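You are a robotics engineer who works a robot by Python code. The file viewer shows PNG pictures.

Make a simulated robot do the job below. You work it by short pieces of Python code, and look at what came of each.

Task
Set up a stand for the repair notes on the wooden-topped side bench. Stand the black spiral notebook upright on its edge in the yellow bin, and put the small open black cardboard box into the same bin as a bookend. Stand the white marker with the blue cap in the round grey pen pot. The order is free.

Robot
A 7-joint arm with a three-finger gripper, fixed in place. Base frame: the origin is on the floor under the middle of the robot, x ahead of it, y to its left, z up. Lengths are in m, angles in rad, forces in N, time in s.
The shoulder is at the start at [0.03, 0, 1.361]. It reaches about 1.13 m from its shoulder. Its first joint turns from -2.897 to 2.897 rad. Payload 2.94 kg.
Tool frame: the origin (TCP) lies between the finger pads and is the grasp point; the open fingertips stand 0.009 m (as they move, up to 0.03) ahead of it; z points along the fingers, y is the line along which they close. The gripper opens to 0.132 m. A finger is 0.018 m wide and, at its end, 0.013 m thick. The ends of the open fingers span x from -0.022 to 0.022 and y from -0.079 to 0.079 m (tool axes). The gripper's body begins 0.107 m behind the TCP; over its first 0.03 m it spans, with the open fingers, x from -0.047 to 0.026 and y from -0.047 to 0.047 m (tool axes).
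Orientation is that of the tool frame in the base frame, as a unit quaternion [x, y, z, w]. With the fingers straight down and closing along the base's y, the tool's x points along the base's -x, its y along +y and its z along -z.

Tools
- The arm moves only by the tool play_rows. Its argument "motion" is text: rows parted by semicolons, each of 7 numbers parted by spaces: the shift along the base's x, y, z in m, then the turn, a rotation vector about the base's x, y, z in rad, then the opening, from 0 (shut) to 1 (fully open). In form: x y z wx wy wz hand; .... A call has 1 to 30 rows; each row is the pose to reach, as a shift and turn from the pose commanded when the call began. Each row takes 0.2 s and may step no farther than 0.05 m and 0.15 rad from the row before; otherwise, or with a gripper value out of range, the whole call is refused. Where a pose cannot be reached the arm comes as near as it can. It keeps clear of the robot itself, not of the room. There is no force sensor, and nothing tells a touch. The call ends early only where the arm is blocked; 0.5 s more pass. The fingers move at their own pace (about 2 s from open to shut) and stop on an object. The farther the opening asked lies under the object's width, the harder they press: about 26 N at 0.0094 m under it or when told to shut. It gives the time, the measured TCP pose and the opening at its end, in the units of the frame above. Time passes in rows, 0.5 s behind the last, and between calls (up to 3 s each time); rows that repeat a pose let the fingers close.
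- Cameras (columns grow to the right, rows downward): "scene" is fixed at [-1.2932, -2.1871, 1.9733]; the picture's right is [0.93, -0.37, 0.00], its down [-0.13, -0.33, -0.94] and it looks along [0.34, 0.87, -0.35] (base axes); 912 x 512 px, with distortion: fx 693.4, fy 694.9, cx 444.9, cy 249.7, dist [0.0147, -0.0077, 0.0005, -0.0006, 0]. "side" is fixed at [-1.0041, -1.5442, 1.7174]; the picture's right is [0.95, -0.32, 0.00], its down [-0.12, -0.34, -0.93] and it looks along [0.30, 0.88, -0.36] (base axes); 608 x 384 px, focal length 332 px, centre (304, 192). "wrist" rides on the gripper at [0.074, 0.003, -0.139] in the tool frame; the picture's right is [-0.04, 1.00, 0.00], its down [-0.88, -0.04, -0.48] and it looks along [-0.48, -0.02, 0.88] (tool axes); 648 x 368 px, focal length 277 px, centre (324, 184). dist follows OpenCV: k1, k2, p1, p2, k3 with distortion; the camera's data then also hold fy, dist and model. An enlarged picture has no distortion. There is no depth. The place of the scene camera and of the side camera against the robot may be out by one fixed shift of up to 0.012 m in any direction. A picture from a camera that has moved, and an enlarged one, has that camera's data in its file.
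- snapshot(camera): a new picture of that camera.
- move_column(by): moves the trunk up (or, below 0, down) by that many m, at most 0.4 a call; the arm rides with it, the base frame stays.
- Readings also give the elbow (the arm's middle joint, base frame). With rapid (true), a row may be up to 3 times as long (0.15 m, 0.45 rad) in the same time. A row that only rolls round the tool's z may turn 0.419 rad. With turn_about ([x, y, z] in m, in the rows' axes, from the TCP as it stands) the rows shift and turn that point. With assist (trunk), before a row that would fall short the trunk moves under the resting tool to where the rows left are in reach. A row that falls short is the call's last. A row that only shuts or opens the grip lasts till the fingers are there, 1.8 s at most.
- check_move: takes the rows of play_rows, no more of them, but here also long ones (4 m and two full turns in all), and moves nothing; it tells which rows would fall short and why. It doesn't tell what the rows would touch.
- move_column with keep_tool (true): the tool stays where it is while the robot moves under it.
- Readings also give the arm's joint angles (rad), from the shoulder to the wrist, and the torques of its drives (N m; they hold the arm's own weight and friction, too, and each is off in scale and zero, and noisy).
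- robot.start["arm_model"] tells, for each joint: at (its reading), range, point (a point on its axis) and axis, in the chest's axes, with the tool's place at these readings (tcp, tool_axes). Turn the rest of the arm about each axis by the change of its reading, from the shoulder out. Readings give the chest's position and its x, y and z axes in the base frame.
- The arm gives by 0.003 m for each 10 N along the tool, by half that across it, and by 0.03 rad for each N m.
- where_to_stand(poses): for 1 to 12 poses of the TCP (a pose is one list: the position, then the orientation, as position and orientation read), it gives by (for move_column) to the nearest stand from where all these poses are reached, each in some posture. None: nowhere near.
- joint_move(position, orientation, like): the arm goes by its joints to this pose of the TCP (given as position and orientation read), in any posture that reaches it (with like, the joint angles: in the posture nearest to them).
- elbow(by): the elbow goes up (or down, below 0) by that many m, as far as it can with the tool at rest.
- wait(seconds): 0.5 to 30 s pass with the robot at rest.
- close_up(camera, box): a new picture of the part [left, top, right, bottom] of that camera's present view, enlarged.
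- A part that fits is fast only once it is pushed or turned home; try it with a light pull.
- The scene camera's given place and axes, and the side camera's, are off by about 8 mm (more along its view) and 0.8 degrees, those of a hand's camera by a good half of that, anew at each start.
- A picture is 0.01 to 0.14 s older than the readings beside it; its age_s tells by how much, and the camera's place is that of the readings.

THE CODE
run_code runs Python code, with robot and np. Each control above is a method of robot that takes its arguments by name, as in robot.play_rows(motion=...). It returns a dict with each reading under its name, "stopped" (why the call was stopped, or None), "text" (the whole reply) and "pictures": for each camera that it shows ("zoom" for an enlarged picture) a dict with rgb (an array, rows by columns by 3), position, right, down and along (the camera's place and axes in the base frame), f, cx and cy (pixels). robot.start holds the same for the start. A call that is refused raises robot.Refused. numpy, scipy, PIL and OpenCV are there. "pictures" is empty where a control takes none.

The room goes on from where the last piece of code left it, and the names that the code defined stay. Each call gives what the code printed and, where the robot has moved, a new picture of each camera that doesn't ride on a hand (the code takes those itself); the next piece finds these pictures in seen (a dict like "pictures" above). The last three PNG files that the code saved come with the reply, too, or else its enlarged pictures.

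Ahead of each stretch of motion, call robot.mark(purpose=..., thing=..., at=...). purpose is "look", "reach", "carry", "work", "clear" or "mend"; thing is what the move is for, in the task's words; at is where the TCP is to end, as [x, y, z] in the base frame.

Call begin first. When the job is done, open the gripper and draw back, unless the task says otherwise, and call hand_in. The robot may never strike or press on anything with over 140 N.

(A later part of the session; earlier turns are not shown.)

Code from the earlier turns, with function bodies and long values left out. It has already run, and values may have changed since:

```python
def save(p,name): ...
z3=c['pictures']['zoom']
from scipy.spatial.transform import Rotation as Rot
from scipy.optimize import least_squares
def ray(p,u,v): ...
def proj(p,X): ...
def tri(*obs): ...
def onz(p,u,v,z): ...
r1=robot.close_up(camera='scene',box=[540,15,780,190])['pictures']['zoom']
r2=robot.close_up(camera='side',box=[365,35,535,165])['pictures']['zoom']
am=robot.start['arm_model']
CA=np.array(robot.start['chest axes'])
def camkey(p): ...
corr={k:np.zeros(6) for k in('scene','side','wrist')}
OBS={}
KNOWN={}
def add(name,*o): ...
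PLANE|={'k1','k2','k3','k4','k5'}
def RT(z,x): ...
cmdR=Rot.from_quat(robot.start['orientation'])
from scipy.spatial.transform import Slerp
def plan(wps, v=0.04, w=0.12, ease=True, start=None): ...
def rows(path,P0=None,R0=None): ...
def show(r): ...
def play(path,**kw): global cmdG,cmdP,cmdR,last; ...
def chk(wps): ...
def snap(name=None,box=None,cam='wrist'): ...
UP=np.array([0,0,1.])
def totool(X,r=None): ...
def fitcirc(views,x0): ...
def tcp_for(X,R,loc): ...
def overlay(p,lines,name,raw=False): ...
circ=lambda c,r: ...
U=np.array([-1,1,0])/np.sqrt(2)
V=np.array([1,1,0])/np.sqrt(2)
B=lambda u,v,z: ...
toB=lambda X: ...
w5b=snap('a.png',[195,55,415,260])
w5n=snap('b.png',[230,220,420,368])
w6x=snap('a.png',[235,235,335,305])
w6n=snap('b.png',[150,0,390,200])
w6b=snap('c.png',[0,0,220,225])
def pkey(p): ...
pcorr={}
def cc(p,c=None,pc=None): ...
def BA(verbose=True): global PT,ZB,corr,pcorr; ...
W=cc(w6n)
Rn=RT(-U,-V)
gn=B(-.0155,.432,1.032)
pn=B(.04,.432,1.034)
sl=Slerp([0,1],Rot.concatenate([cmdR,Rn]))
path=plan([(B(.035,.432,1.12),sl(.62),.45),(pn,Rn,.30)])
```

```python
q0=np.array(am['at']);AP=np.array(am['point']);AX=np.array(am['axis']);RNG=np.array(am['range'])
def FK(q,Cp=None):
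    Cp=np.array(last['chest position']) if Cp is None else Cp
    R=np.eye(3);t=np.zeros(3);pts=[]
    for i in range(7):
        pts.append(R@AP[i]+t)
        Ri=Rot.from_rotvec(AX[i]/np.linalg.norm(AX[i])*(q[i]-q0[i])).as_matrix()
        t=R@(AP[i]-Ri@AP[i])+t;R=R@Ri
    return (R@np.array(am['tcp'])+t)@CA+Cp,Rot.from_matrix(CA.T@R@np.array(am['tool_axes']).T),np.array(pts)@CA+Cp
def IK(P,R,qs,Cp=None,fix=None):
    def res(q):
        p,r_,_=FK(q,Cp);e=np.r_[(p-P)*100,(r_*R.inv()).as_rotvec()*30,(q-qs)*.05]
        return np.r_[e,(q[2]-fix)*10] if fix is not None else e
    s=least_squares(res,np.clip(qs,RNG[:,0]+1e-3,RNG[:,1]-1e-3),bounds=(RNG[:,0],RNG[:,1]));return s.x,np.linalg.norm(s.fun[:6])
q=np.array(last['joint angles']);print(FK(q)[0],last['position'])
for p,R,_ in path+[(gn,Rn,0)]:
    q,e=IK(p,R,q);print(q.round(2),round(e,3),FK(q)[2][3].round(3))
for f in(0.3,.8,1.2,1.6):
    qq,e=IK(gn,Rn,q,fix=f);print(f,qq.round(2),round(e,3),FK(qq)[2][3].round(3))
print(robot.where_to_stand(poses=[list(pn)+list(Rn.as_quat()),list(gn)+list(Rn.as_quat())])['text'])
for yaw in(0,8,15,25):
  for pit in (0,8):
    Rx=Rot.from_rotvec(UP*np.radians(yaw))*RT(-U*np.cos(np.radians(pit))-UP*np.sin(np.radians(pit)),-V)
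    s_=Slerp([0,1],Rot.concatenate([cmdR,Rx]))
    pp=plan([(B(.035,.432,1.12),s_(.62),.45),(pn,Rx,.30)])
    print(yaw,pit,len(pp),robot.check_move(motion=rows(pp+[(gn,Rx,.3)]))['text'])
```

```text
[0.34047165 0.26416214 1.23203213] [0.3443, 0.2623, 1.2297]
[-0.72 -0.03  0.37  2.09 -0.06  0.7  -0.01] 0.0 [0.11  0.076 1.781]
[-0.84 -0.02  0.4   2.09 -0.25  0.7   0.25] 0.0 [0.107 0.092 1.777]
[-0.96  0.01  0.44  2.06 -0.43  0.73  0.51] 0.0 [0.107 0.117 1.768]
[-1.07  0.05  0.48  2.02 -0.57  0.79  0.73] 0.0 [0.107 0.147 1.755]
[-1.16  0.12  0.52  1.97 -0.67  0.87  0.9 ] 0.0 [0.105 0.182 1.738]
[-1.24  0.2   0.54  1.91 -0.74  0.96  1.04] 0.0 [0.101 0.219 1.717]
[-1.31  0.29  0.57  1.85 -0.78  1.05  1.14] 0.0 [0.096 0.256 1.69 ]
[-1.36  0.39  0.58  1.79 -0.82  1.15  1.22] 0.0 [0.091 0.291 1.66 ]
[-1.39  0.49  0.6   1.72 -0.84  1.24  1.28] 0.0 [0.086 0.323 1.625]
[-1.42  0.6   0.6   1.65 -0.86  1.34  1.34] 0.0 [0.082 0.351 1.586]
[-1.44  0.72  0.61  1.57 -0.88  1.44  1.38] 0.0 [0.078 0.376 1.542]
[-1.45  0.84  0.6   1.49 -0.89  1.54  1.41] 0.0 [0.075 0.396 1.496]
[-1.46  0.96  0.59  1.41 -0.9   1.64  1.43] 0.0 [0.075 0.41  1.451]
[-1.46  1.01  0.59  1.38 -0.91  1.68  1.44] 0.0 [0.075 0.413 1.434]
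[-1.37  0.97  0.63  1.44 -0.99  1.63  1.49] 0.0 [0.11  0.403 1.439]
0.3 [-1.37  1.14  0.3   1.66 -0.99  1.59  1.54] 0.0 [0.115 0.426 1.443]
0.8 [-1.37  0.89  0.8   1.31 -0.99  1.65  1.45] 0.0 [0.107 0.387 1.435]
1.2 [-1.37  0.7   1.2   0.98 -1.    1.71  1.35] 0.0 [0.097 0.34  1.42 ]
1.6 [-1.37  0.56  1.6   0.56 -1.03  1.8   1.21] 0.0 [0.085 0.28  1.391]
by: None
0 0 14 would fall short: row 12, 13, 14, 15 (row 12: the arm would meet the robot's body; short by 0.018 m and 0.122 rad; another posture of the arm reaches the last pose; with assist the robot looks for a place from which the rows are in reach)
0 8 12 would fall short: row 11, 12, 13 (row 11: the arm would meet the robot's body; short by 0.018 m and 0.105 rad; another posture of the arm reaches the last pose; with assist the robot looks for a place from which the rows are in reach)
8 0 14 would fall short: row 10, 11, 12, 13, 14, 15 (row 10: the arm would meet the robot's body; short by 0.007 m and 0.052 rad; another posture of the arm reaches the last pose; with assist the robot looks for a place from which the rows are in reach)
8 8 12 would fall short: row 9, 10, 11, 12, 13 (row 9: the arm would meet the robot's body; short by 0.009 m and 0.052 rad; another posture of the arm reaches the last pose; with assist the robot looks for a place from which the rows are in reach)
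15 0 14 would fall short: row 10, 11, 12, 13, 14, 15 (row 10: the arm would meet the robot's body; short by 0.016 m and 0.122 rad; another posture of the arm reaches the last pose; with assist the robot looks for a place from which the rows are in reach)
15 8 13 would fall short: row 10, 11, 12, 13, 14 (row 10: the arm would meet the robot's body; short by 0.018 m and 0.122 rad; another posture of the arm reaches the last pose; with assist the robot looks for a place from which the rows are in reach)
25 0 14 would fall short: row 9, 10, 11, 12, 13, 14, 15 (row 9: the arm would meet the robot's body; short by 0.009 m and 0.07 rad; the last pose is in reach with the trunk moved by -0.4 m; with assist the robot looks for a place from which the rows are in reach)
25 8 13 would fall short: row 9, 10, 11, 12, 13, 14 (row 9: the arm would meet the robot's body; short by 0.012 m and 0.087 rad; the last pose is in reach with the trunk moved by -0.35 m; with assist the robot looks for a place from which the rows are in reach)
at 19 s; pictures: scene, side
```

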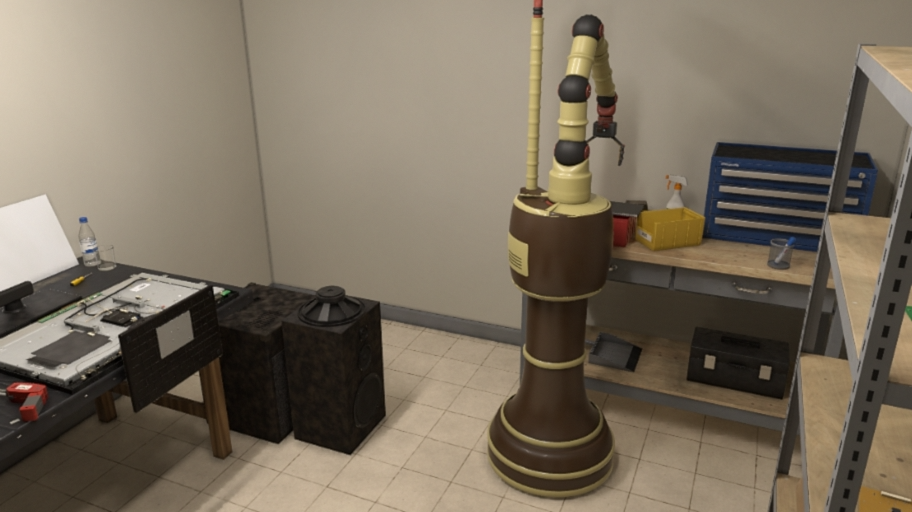

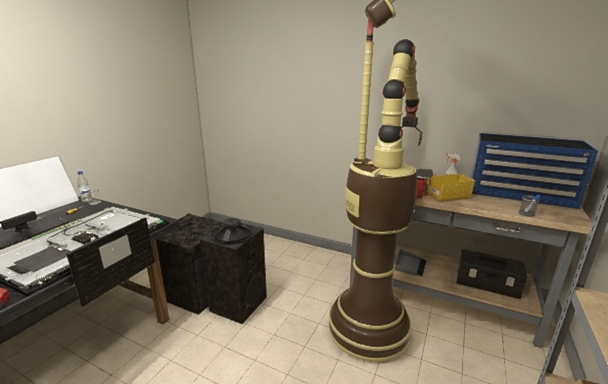

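```python
print('mast',tri((cc(r1),82,505),(cc(r2),45,362)),tri((cc(r1),100,8),(cc(r2),69,20)))
for ang in(70,78,82,86,90,100):
    P=np.array([.53*np.cos(np.radians(ang)),.53*np.sin(np.radians(ang)),1.15])
    print(ang,robot.check_move(motion=rows([(P,cmdR,1.)]))['text'])
for yaw in(0,-8,-15,-25):
  for du in (.04,.02,.01):
    Rx=Rot.from_rotvec(UP*np.radians(yaw))*Rn
    s_=Slerp([0,1],Rot.concatenate([cmdR,Rx]))
    pp=plan([(B(du+.005,.432,1.12),s_(.62),.45),(B(du,.432,1.034),Rx,.30)])
    print(yaw,du,len(pp),IK(pp[-1][0],Rx,q)[0].round(2),robot.check_move(motion=rows(pp+[(gn,Rx,.3)]))['text'])
```

```text
mast (array([-0.0231,  0.1938,  1.1792]), [0.001, 0.001]) (array([-0.0394,  0.1669,  1.8225]), [0.0003, 0.0003])
70 every row is in reach
78 every row is in reach
82 would fall short: row 1 (row 1: the arm would meet the robot's body; short by 0.03 m and 0.0 rad; no clear posture reaches the last pose from here; it does with the tool turned by [-0.192, 0.192, 0.0] rad about the base axes; with assist the robot looks for a place from which the rows are in reach)
86 would fall short: row 1 (row 1: the arm would meet the robot's body; short by 0.075 m and 0.0 rad; no clear posture reaches the last pose from here; it does with the tool turned by [0.0, 0.262, 0.0] rad about the base axes; with assist the robot looks for a place from which the rows are in reach)
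90 would fall short: row 1 (row 1: the arm would meet the robot's body; short by 0.098 m and 0.0 rad; no clear posture reaches the last pose from here; it does with the tool turned by [0.0, 0.524, 0.0] rad about the base axes; with assist the robot looks for a place from which the rows are in reach)
100 would fall short: row 1 (row 1: the arm would meet the robot's body; short by 0.209 m and 0.0 rad; no clear posture reaches the last pose from here; with assist the robot looks for a place from which the rows are in reach)
0 0.04 14 [-1.46  1.01  0.59  1.38 -0.91  1.68  1.44] would fall short: row 11, 12, 13, 14, 15 (row 11: the arm would meet the robot's body; short by 0.015 m and 0.105 rad; another posture of the arm reaches the last pose; with assist the robot looks for a place from which the rows are in reach)
0 0.02 14 [-1.43  0.99  0.61  1.4  -0.93  1.66  1.46] would fall short: row 13, 14 (row 13: the arm would meet the robot's body; short by 0.014 m and 0.087 rad; another posture of the arm reaches the last pose; with assist the robot looks for a place from which the rows are in reach)
0 0.01 14 [-1.41  0.98  0.61  1.41 -0.95  1.65  1.46] would fall short: row 14 (row 14: the arm would meet the robot's body; short by 0.006 m and 0.035 rad; another posture of the arm reaches the last pose; with assist the robot looks for a place from which the rows are in reach)
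-8 0.04 14 [-1.41  1.04  0.55  1.32 -0.82  1.73  1.4 ] would fall short: row 13, 14 (row 13: the arm would meet the robot's body; short by 0.018 m and 0.122 rad; another posture of the arm reaches the last pose; with assist the robot looks for a place from which the rows are in reach)
-8 0.02 14 [-1.38  1.03  0.57  1.34 -0.85  1.71  1.42] every row is in reach
-8 0.01 14 [-1.37  1.02  0.58  1.35 -0.86  1.7   1.42] every row is in reach
-15 0.04 14 [-1.37  1.08  0.52  1.26 -0.74  1.78  1.38] every row is in reach
-15 0.02 14 [-1.34  1.06  0.54  1.29 -0.77  1.76  1.39] every row is in reach
-15 0.01 14 [-1.32  1.05  0.54  1.3  -0.79  1.75  1.4 ] every row is in reach
-25 0.04 14 [-1.31  1.12  0.48  1.19 -0.64  1.85  1.37] every row is in reach
-25 0.02 14 [-1.28  1.11  0.49  1.22 -0.67  1.83  1.37] every row is in reach
-25 0.01 14 [-1.26  1.1   0.5   1.23 -0.68  1.82  1.38] every row is in reach
at 19 s; pictures: scene, side
```

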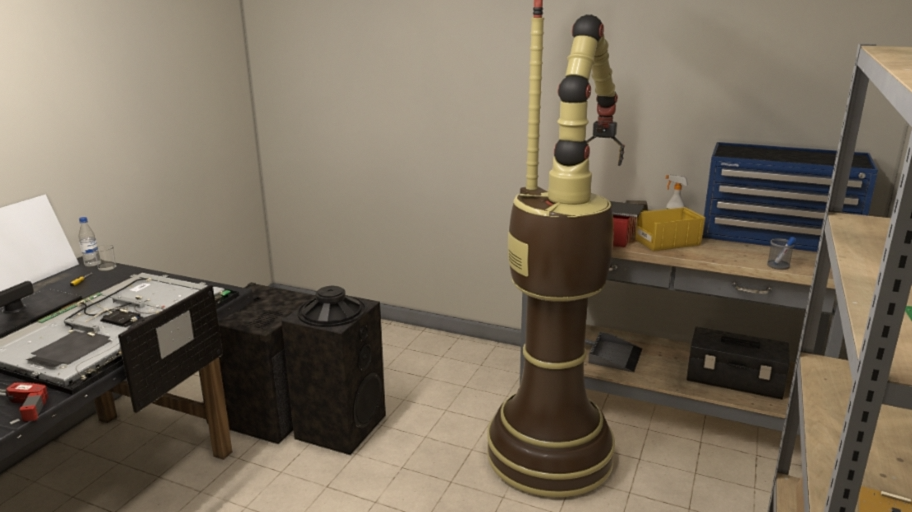

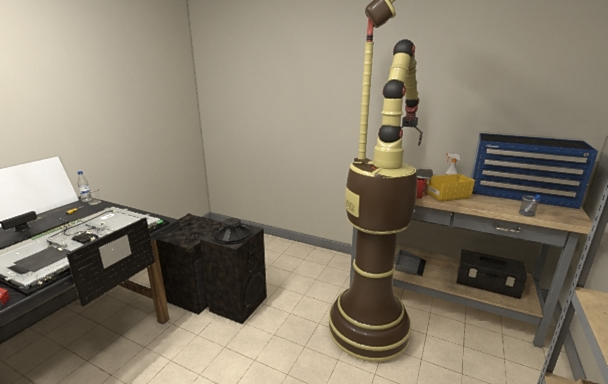

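```python
yawR=lambda d,R:Rot.from_rotvec(UP*np.radians(d))*R
Rpre=yawR(-10,Rn);pn=B(.024,.437,1.033)
s_=Slerp([0,1],Rot.concatenate([cmdR,Rpre]))
path=plan([(B(.025,.436,1.12),s_(.62),.45),(pn,Rpre,.30)])
for y in(0,-1,-2,-3):
    p2=plan([(gn,yawR(y,Rn),.28)],v=.015,start=(pn,Rpre,.3))
    print(y,len(path),len(p2),robot.check_move(motion=rows(path+p2))['text'])
print(robot.check_move(motion=rows(path))['text'])
for p,R,g_ in path[-6:]: print(toB(p),toB(p+R.apply([0.022,.013+g_*.066,.03])),toB(p+R.apply([-0.022,.013+g_*.066,.03])),round(g_,2))
```

```text
0 14 3 every row is in reach
-1 14 3 every row is in reach
-2 14 3 every row is in reach
-3 14 3 every row is in reach
every row is in reach
[0.025  0.436  1.1118] [0.0232 0.412  1.0614] [0.018  0.4557 1.06  ] 0.43
[0.025  0.436  1.0945] [0.0163 0.4114 1.0469] [0.0105 0.4549 1.0457] 0.4
[0.0249 0.4361 1.0764] [0.01   0.4108 1.0325] [0.0036 0.4543 1.0316] 0.37
[0.0246 0.4364 1.0575] [0.0044 0.4104 1.0181] [-0.0026  0.4538  1.0176] 0.34
[0.0242 0.4368 1.0396] [-2.000e-04  4.101e-01  1.005e+00] [-0.0077  0.4535  1.0048] 0.31
[0.024 0.437 1.033] [-0.0017  0.4101  1.0002] [-0.0094  0.4535  1.0002] 0.3
at 19 s; pictures: scene, side
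```

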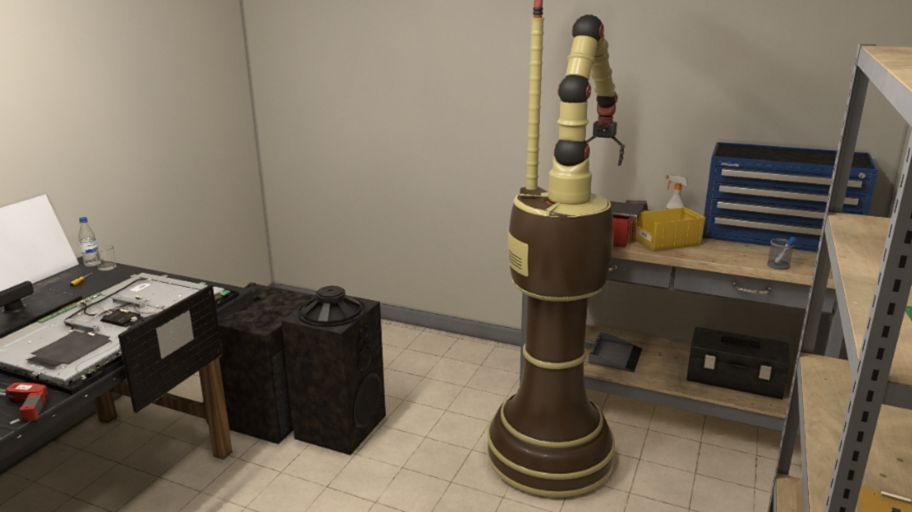

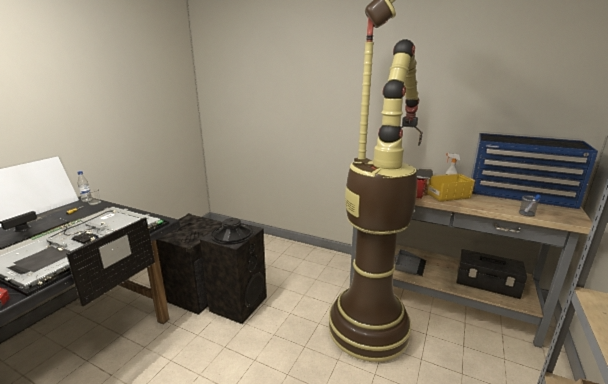

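```python
robot.mark(purpose='reach',thing='black spiral notebook',at=gn.tolist())
r=play(path)
w7=snap('a.png');w7z=snap('b.png',[220,20,430,330]);s7=snap('c.png',[590,170,680,250],'scene')
```

```text
{'stopped': None, 'clock': 23.3, 'position': [0.2901, 0.326, 1.0324], 'orientation': [0.213, -0.673, 0.676, -0.211], 'finger_gap': 0.0398, 'joint angles': [-1.379, 1.052, 0.524, 1.34, -0.813, 1.726, 1.408], 'joint torques': [1.46, -34.38, -17.79, -2.67, -0.4, 2.26, 0.09], 'elbow': [0.1111, 0.4098, 1.4282], 'chest position': [0.003, 0.0087, 1.361]}
err [-0.0019  0.     -0.0006] [-0.005  0.001 -0.002]
at 23 s; pictures: scene, side, a.png, b.png, c.png
```

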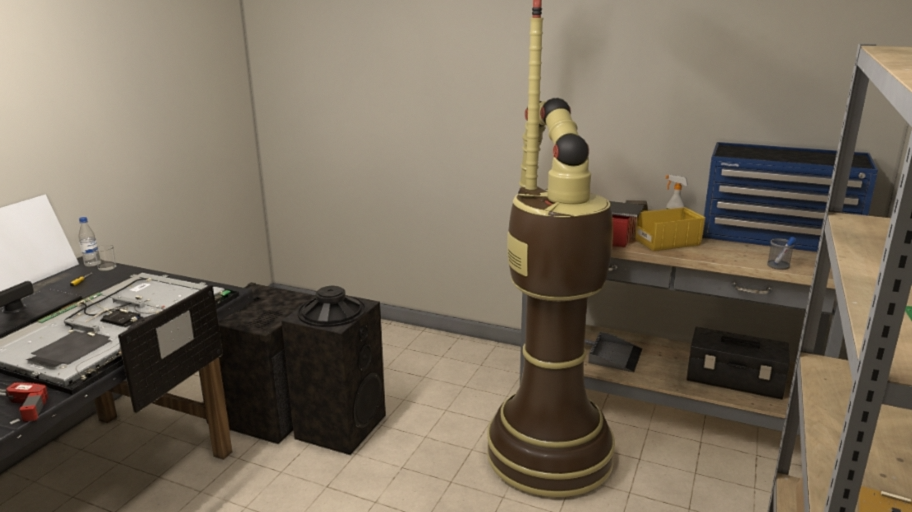

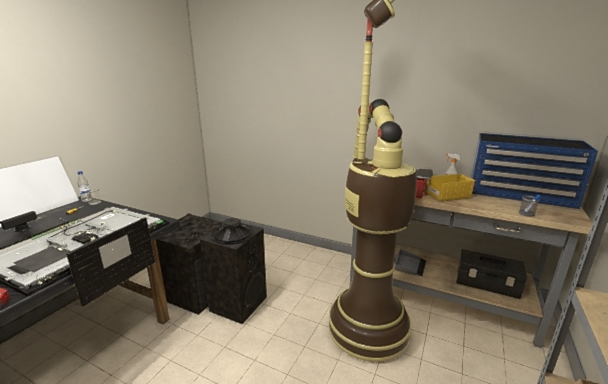

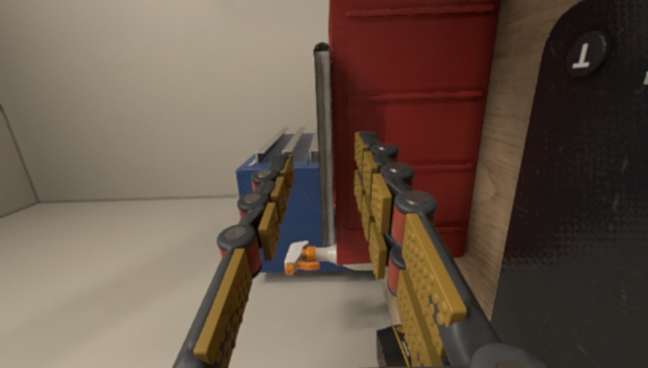

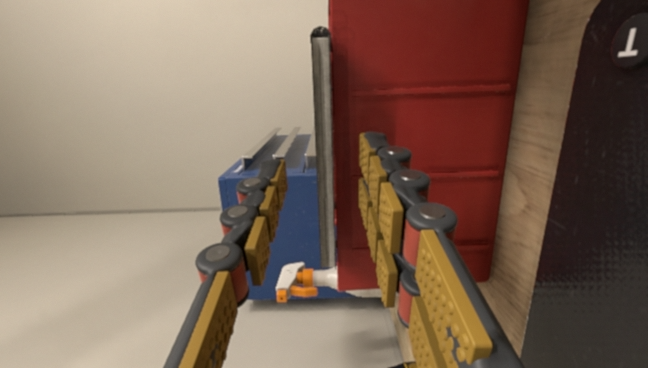

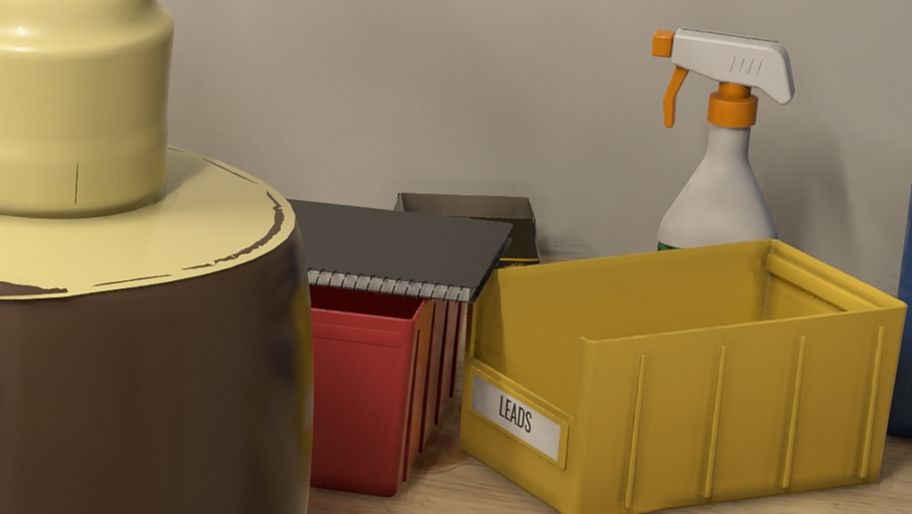

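```python
w7a=snap('a.png',[285,30,385,110]);w7b=snap('b.png',[285,190,385,270])
def onplane(p,u,v,n,d):
    o,dd=ray(p,u,v);return o+dd*(d-o@n)/(dd@n)
W=cc(w7z)
for nm,uv,uu in(('top f',(312,38),-.0225),('bot f',(331,38),-.0225),('top b',(320,266),-.0225),('bot b',(335,266),-.0225),('rim',(330,5),-.052),('rim',(338,289),-.052),('rib',(352,92),-.051),('rib',(357,176),-.051)):
    print(nm,toB(onplane(W,*uv,U,uu)))
print('red foot',toB(onz(W,527,5,ZB)),toB(onz(W,490,281,ZB)))
for n in('nb3','nb4','red_lb'): print(n,proj(cc(w7a),PT[n]).round(1),proj(cc(w7b),PT[n]).round(1),proj(W,PT[n]).round(1))
```

```text
top f [-0.0225  0.3607  1.0351]
bot f [-0.0225  0.3611  1.0246]
top b [-0.0225  0.5036  1.0365]
bot b [-0.0225  0.5039  1.0262]
rim [-0.052   0.339   1.0242]
rim [-0.052   0.5427  1.024 ]
rib [-0.051   0.3906  1.0113]
rib [-0.051   0.4481  1.0083]
red foot [-0.0525  0.3437  0.9037] [-0.0501  0.5375  0.9037]
nb3 [221.9  84.8] [ 221.9 -651.2] [309.5  33.8]
nb4 [ 270.6 1012. ] [270.6 276. ] [322.1 273.1]
red_lb [ 329.6 1080.3] [329.6 344.3] [337.3 290.7]
at 23 s; pictures: a.png, b.png
```

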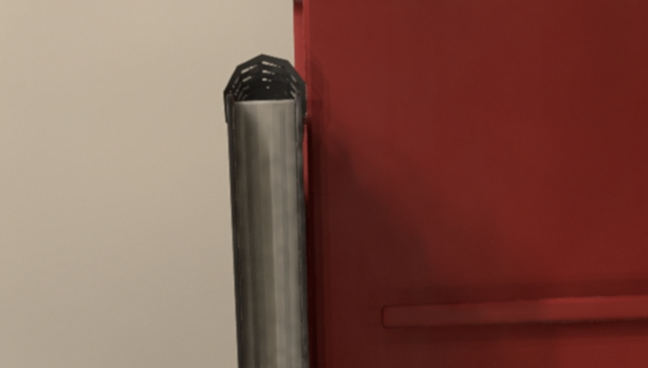

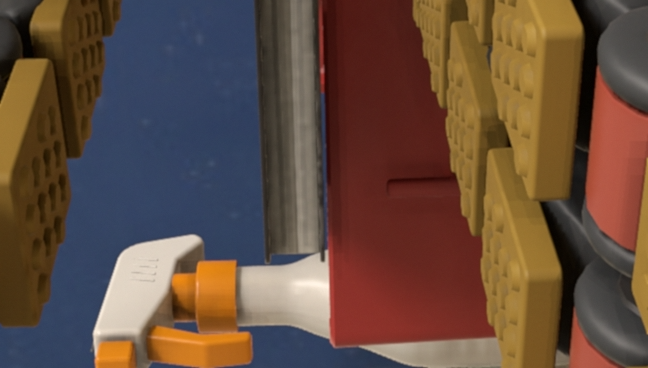

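```python
gn=B(-.0165,.4315,1.0315);Rng=yawR(-1,Rn)
robot.mark(purpose='reach',thing='black spiral notebook',at=gn.tolist())
p2=plan([(gn,Rng,.22)],v=.012)
r=play(p2+[(gn,Rng,0.)])
w8=snap('a.png');w8z=snap('b.png',[250,20,400,290]);s8=snap('c.png',[590,170,680,250],'scene')
print(toB(r['position']))
```

```text
{'stopped': None, 'clock': 25.4, 'position': [0.3149, 0.2931, 1.031], 'orientation': [0.264, -0.654, 0.658, -0.264], 'finger_gap': 0.0134, 'joint angles': [-1.37, 0.983, 0.602, 1.461, -0.97, 1.627, 1.494], 'joint torques': [0.89, -31.21, -15.93, -1.48, -0.19, 1.35, 0.04], 'elbow': [0.111, 0.399, 1.4397], 'chest position': [0.0012, 0.0079, 1.3605]}
err [-0.0019 -0.0003 -0.0005] [-0.005 -0.002 -0.003]
[-0.0154  0.4299  1.031 ]
at 25 s; pictures: scene, side, a.png, b.png, c.png
```

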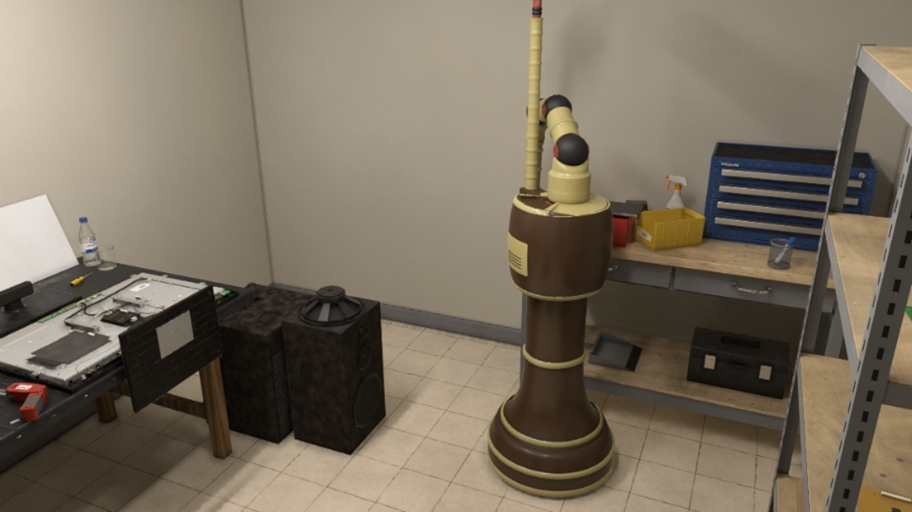

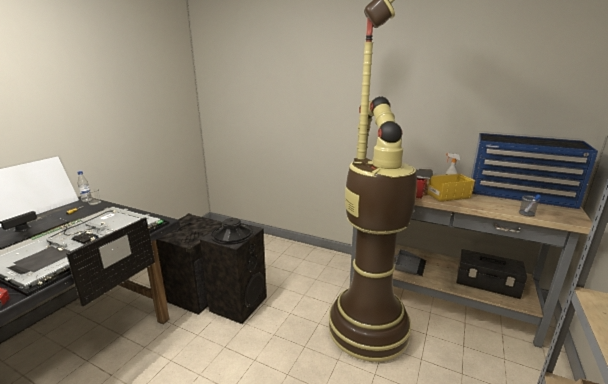

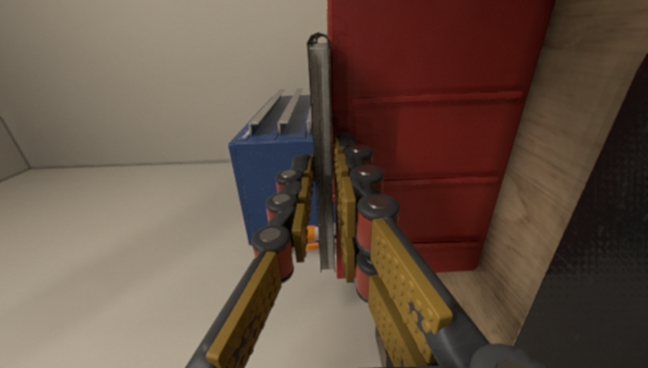

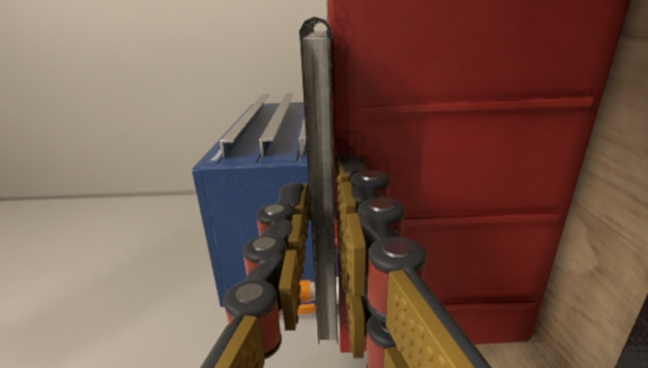

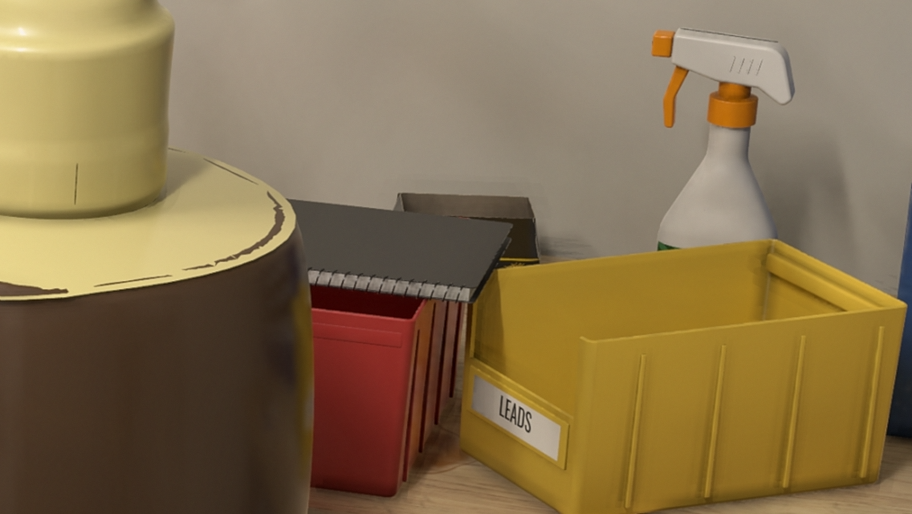

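```python
rr=robot.snapshot(camera='wrist');print({k:v for k,v in rr.items() if k!='pictures'})
w8a=snap('a.png',[275,120,383,210])
print(robot.check_move(motion=rows([(gn,Rng,0.)])))
```

```text
{'stopped': None, 'text': 'taken', 'taken': ''}
{'stopped': None, 'text': 'every row is in reach', 'every row is in reach': '', 'pictures': {}}
at 25 s; pictures: scene, side, a.png
```

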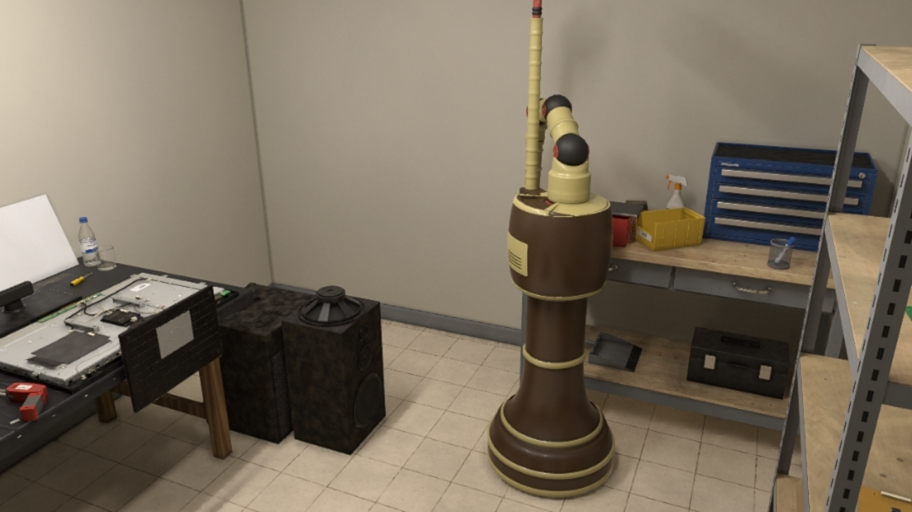

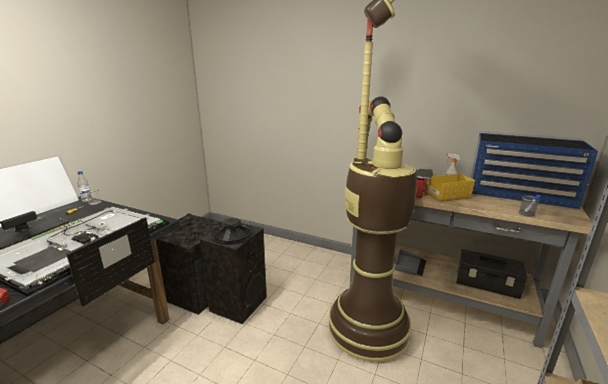

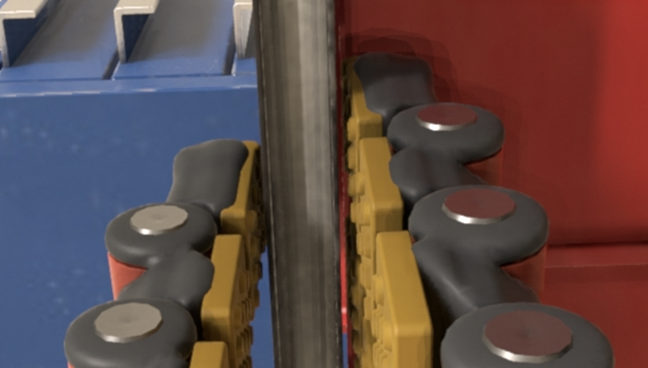

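```python
BC=np.array([.5638,.0646,0]);ba=np.array([.995,-.0995,0]);ba/=np.linalg.norm(ba);bb=np.cross(UP,ba)
Bn=lambda a_,b_,z:BC+a_*ba+b_*bb+z*UP
toBin=lambda X:np.array([np.dot(np.array(X)-BC,ba),np.dot(np.array(X)-BC,bb),X[2]]).round(4)
Pm=np.array(last['position']);Rm=Rot.from_quat(last['orientation'])
N0=B(-.232,.4315,1.0305);RN0=yawR(.3,RT(U,-V))
Nloc=Rm.inv().apply(N0-Pm);RNloc=Rm.inv()*RN0
print(Nloc,RNloc.as_matrix().round(3))
def tool_for(N,RN):
    R=RN*RNloc.inv();return N-R.apply(Nloc),R
def nbcorners(p,R,t=.0065):
    RN=R*RNloc;N=p+R.apply(Nloc)
    return np.array([N+RN.apply([x,y,z]) for z in(0,.21) for x in(-.075,.079) for y in(-t,t)])
gam=np.radians(6);RNf=RT(UP*np.cos(gam)+bb*np.sin(gam),-ba)
Pab,Rf=tool_for(Bn(0,.040,1.05),RNf)
pit=lambda d:Rot.from_rotvec(V*np.radians(d))
print((pit(30)*Rng).apply([0,0,1]))
wps=[(B(-.017,.4315,1.062),pit(5)*Rng,0),(B(-.045,.432,1.16),pit(29)*Rng,0),(B(-.13,.44,1.245),yawR(-12,pit(58)*Rng),0),(Pab,Rf,0)]
path=plan(wps,v=.035,w=.10)
print(len(path),robot.check_move(motion=rows(path))['text'])
q=np.array(last['joint angles'])
for p,R,_ in path:
    c=nbcorners(p,R);q,e=IK(p,R,q);print(toB(p),'low',toB(c[c[:,2].argmin()]),q.round(2))
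```

```text
[-0.0059522   0.00162358  0.21650352] [[ 1.     0.002  0.025]
 [ 0.002 -1.    -0.005]
 [ 0.025  0.005 -1.   ]]
[ 0.59993845 -0.62461988 -0.49992385]
19 every row is in reach
[-0.0166  0.4315  1.0446] low [-0.2333  0.3547  1.0286] [-1.35  0.93  0.61  1.5  -0.98  1.59  1.48]
[-0.0178  0.4315  1.075 ] low [-0.232   0.3547  1.038 ] [-1.35  0.8   0.6   1.6  -0.98  1.52  1.45]
[-0.0227  0.4315  1.1028] low [-0.2317  0.3547  1.0433] [-1.33  0.67  0.6   1.69 -0.98  1.43  1.41]
[-0.0305  0.4316  1.1274] low [-0.2321  0.3548  1.0461] [-1.3   0.55  0.58  1.77 -0.98  1.35  1.36]
[-0.04    0.4318  1.1495] low [-0.2317  0.355   1.0472] [-1.26  0.44  0.56  1.85 -0.98  1.27  1.29]
[-0.0502  0.4322  1.1699] low [-0.229   0.3525  1.0483] [-1.21  0.34  0.54  1.9  -0.95  1.2   1.22]
[-0.0637  0.4329  1.1908] low [-0.2264  0.3477  1.0515] [-1.15  0.26  0.5   1.94 -0.91  1.15  1.14]
[-0.0799  0.434   1.2107] low [-0.2247  0.3442  1.0554] [-1.07  0.19  0.46  1.97 -0.86  1.1   1.04]
[-0.0981  0.4357  1.2277] low [-0.2233  0.3422  1.0583] [-0.98  0.14  0.43  1.99 -0.8   1.05  0.93]
[-0.1173  0.438   1.2402] low [-0.2215  0.3417  1.0586] [-0.89  0.1   0.39  2.   -0.72  1.    0.8 ]
[-0.1366  0.4412  1.2466] low [-0.2201  0.343   1.0555] [-0.8   0.09  0.37  1.99 -0.64  0.97  0.71]
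[-0.157   0.4453  1.2511] low [-0.2217  0.3465  1.0531] [-0.72  0.09  0.35  1.96 -0.58  0.95  0.67]
[-0.1787  0.4504  1.2551] low [-0.2243  0.3529  1.0513] [-0.65  0.1   0.34  1.93 -0.51  0.94  0.63]
[-0.2018  0.4566  1.2585] low [-0.2282  0.3622  1.0499] [-0.57  0.12  0.32  1.9  -0.44  0.94  0.58]
[-0.2261  0.4636  1.2613] low [-0.2335  0.3741  1.049 ] [-0.49  0.15  0.3   1.86 -0.36  0.94  0.54]
[-0.2516  0.4715  1.2634] low [-0.2404  0.3886  1.0486] [-0.41  0.19  0.29  1.81 -0.29  0.95  0.5 ]
[-0.2783  0.4802  1.2648] low [-0.249   0.4057  1.0487] [-0.34  0.23  0.27  1.75 -0.21  0.97  0.46]
[-0.3038  0.4889  1.2654] low [-0.2585  0.4234  1.0491] [-0.28  0.28  0.25  1.69 -0.14  0.99  0.43]
[-0.3133  0.4922  1.2655] low [-0.3816  0.5278  1.0493] [-0.26  0.3   0.25  1.67 -0.11  1.    0.42]
at 25 s; pictures: scene, side
```

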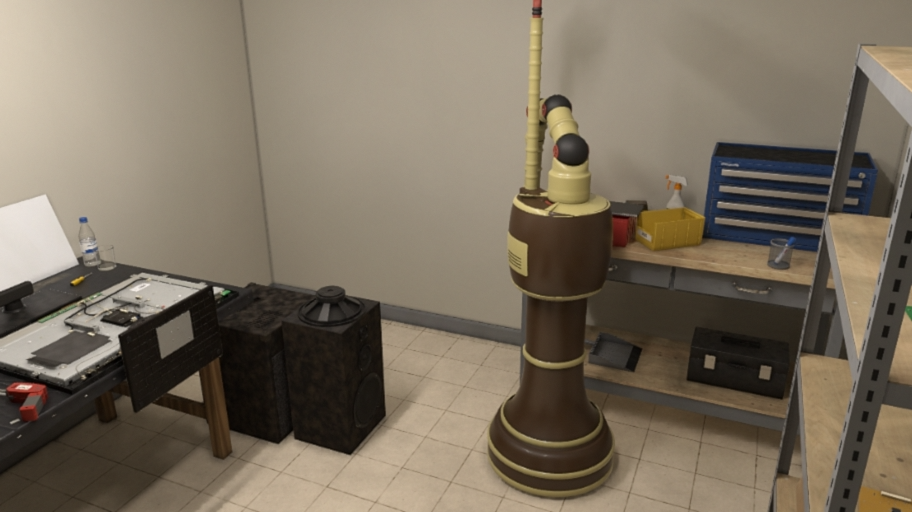

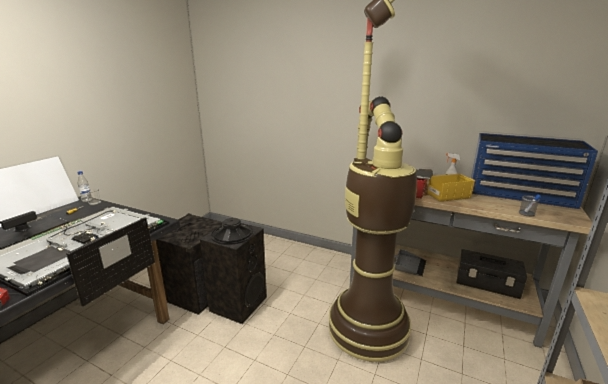

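```python
robot.mark(purpose='carry',thing='black spiral notebook',at=tool_for(Bn(0,.052,.908),RNf)[0].tolist())
r=play(path[:2])
w9=snap('a.png');s9=snap('c.png',[590,170,680,250],'scene')
c=nbcorners(np.array(r['position']),Rot.from_quat(r['orientation']))
overlay(s9,[c[[0,2,6,4,0]],c[[1,3,7,5,1]]],'c.png')
```

```text
{'stopped': None, 'clock': 26.9, 'position': [0.3171, 0.2918, 1.0776], 'orientation': [-0.28, 0.698, -0.612, 0.245], 'finger_gap': 0.0134, 'joint angles': [-1.361, 0.785, 0.607, 1.599, -0.963, 1.522, 1.449], 'joint torques': [1.1, -33.04, -17.97, -1.63, -0.4, 3.33, 0.08], 'elbow': [0.1088, 0.377, 1.5232], 'chest position': [0.0015, 0.0075, 1.3604]}
err [-0.0006 -0.0007  0.0026] [ 0.    -0.002 -0.006]
at 27 s; pictures: scene, side, a.png, c.png
```

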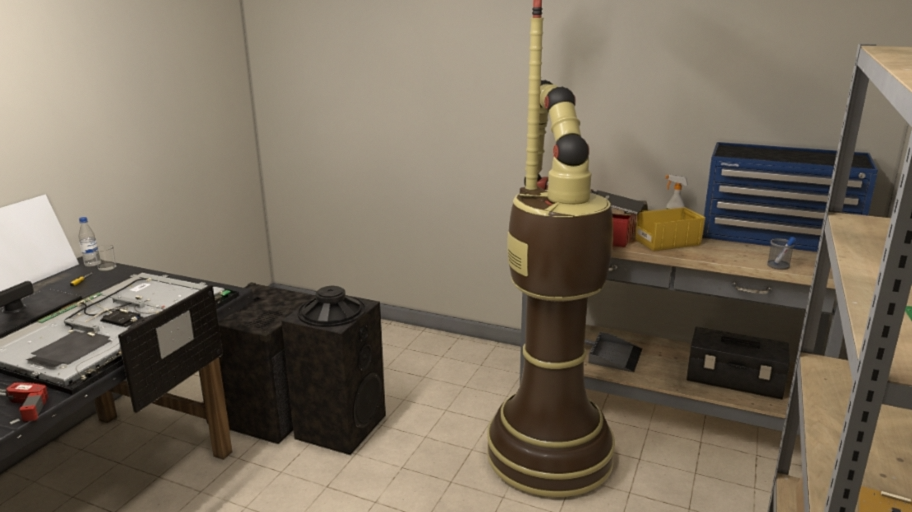

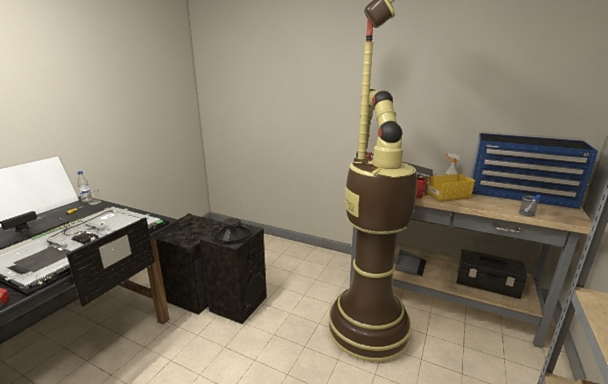

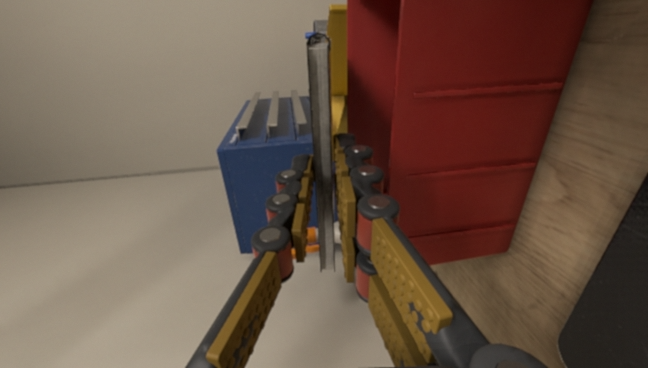

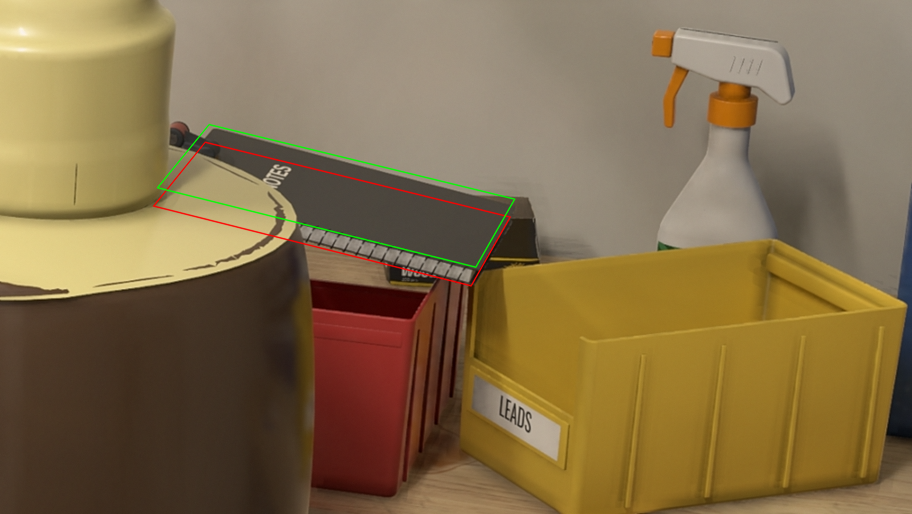

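```python
r=play(path[2:])
w10=snap('a.png');s10=snap(None,[610,140,720,255],'scene');d10=snap(None,[410,120,490,210],'side')
c=nbcorners(np.array(r['position']),Rot.from_quat(r['orientation']))
rimL=[Bn(-.115,-.0743,1.026),Bn(.115,-.0743,1.026),Bn(.115,.0743,1.026),Bn(-.115,.0743,1.026)]
overlay(s10,[c[[0,2,6,4,0]],c[[1,3,7,5,1]],rimL],'b.png')
w10z=snap('c.png',[200,20,480,300])
```

```text
{'stopped': None, 'clock': 30.7, 'position': [0.5675, 0.1266, 1.2683], 'orientation': [0.047, 0.997, -0.057, -0.008], 'finger_gap': 0.0134, 'joint angles': [-0.279, 0.241, 0.288, 1.681, -0.124, 0.984, 0.447], 'joint torques': [2.07, -28.48, -23.98, -13.36, -0.25, 0.18, 0.09], 'elbow': [0.224, 0.0555, 1.7519], 'chest position': [0.0063, 0.0036, 1.3598]}
err [-0.002   0.0001  0.0028] [-0.006 -0.014  0.005]
at 31 s; pictures: scene, side, a.png, b.png, c.png
```

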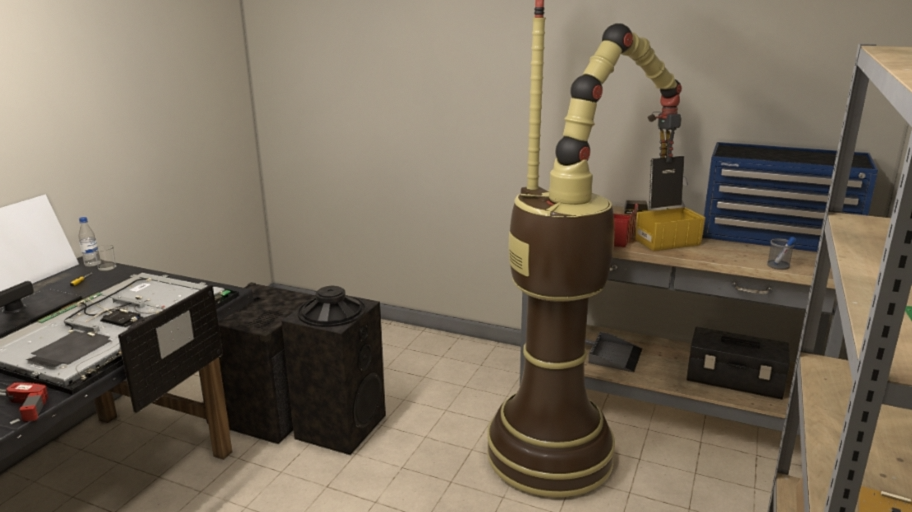

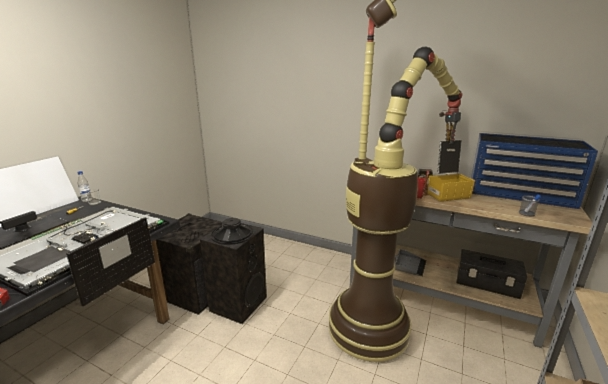

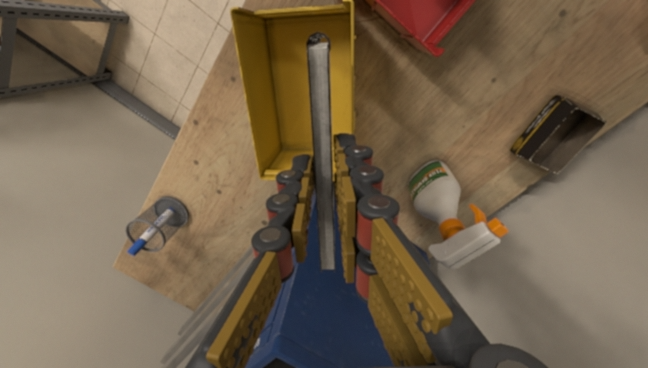

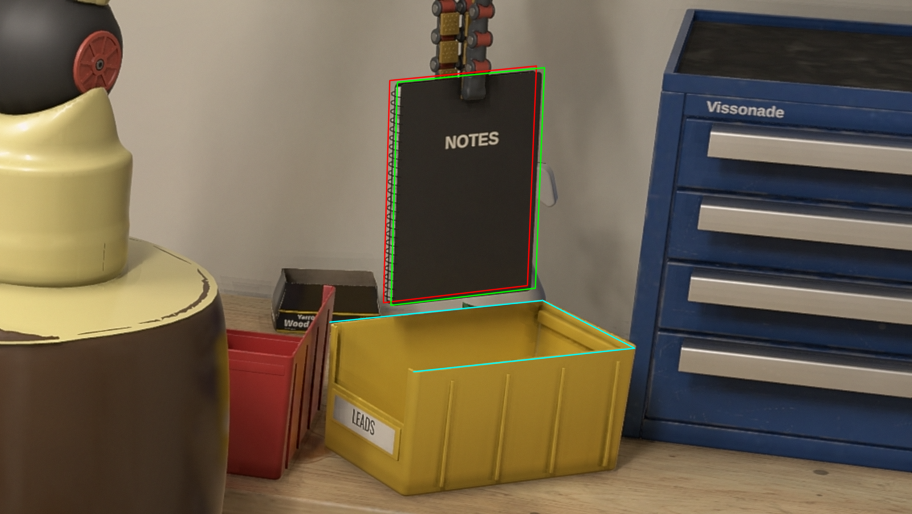

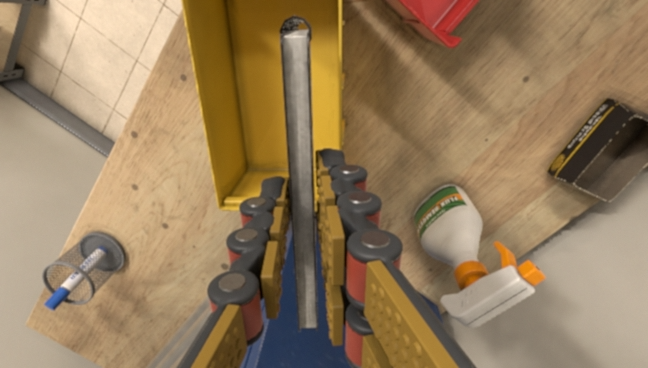

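```python
w10x=snap('a.png',[500,85,620,185]);s10x=snap('b.png',[605,185,665,230],'scene');w10b=snap(None,[220,0,380,185]);d10x=snap(None,[410,160,450,190],'side')
fl=[Bn(-.108,-.067,.907),Bn(.108,-.067,.907),Bn(.108,.067,.907),Bn(-.108,.067,.907),Bn(-.108,-.067,.907)]
w10c=snap(None,[280,0,390,110])
overlay(w10c,[rimL,fl],'c.png')
```

```text
at 31 s; pictures: a.png, b.png, c.png
```

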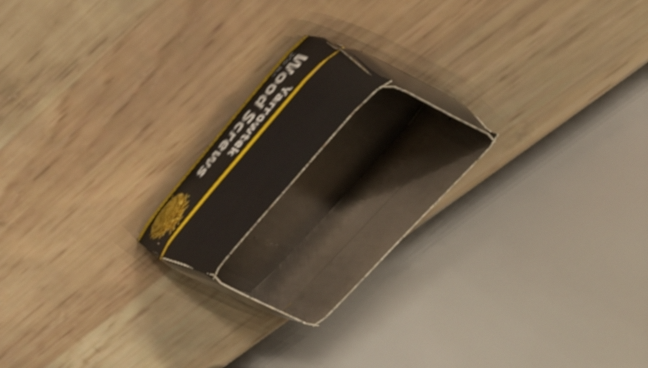

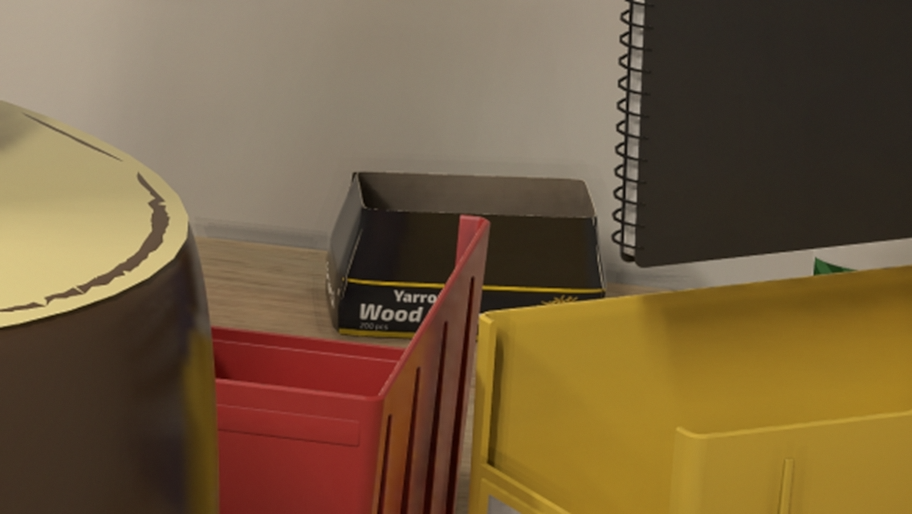

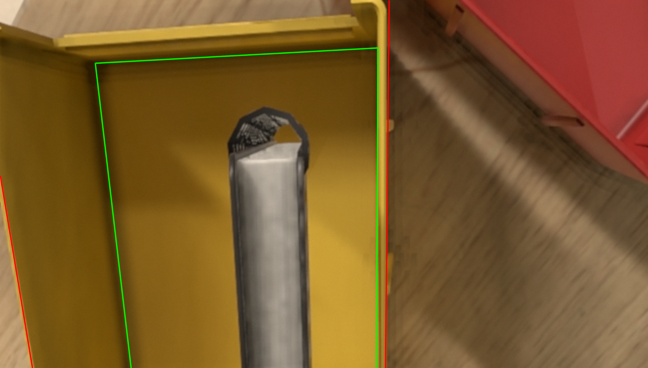

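```python
Pf,Rf=tool_for(Bn(0,.0505,.9078),RNf)
r=play(plan([(Pf+[0,0,.02]-.002*bb,Rf,0),(Pf,Rf,0)],v=.022))
Pm=np.array(r['position']);Rm=Rot.from_quat(r['orientation'])
c=nbcorners(Pm,Rm);print(np.array([toBin(x) for x in c]))
w11=snap('a.png');s11=snap(None,[620,165,720,255],'scene')
overlay(s11,[c[[1,3,7,5,1]],rimL],'b.png')
w11z=snap('c.png',[270,0,400,130])
```

```text
{'stopped': None, 'clock': 33.2, 'position': [0.5702, 0.1376, 1.1238], 'orientation': [0.048, 0.997, -0.056, -0.015], 'finger_gap': 0.0134, 'joint angles': [-0.295, 0.401, 0.408, 1.662, -0.143, 0.737, 0.499], 'joint torques': [0.9, -32.12, -23.74, -10.66, -0.16, 0.26, 0.15], 'elbow': [0.2966, 0.0846, 1.6923], 'chest position': [0.0067, 0.0039, 1.3598]}
err [-0.0004  0.0007  0.0005] [-0.004 -0.001  0.003]
[[ 0.0748  0.0571  0.9078]
 [ 0.0748  0.0441  0.9092]
 [-0.0792  0.0566  0.9076]
 [-0.0792  0.0437  0.909 ]
 [ 0.0745  0.0797  1.1166]
 [ 0.0746  0.0668  1.118 ]
 [-0.0795  0.0793  1.1164]
 [-0.0794  0.0664  1.1178]]
at 33 s; pictures: scene, side, a.png, b.png, c.png
```

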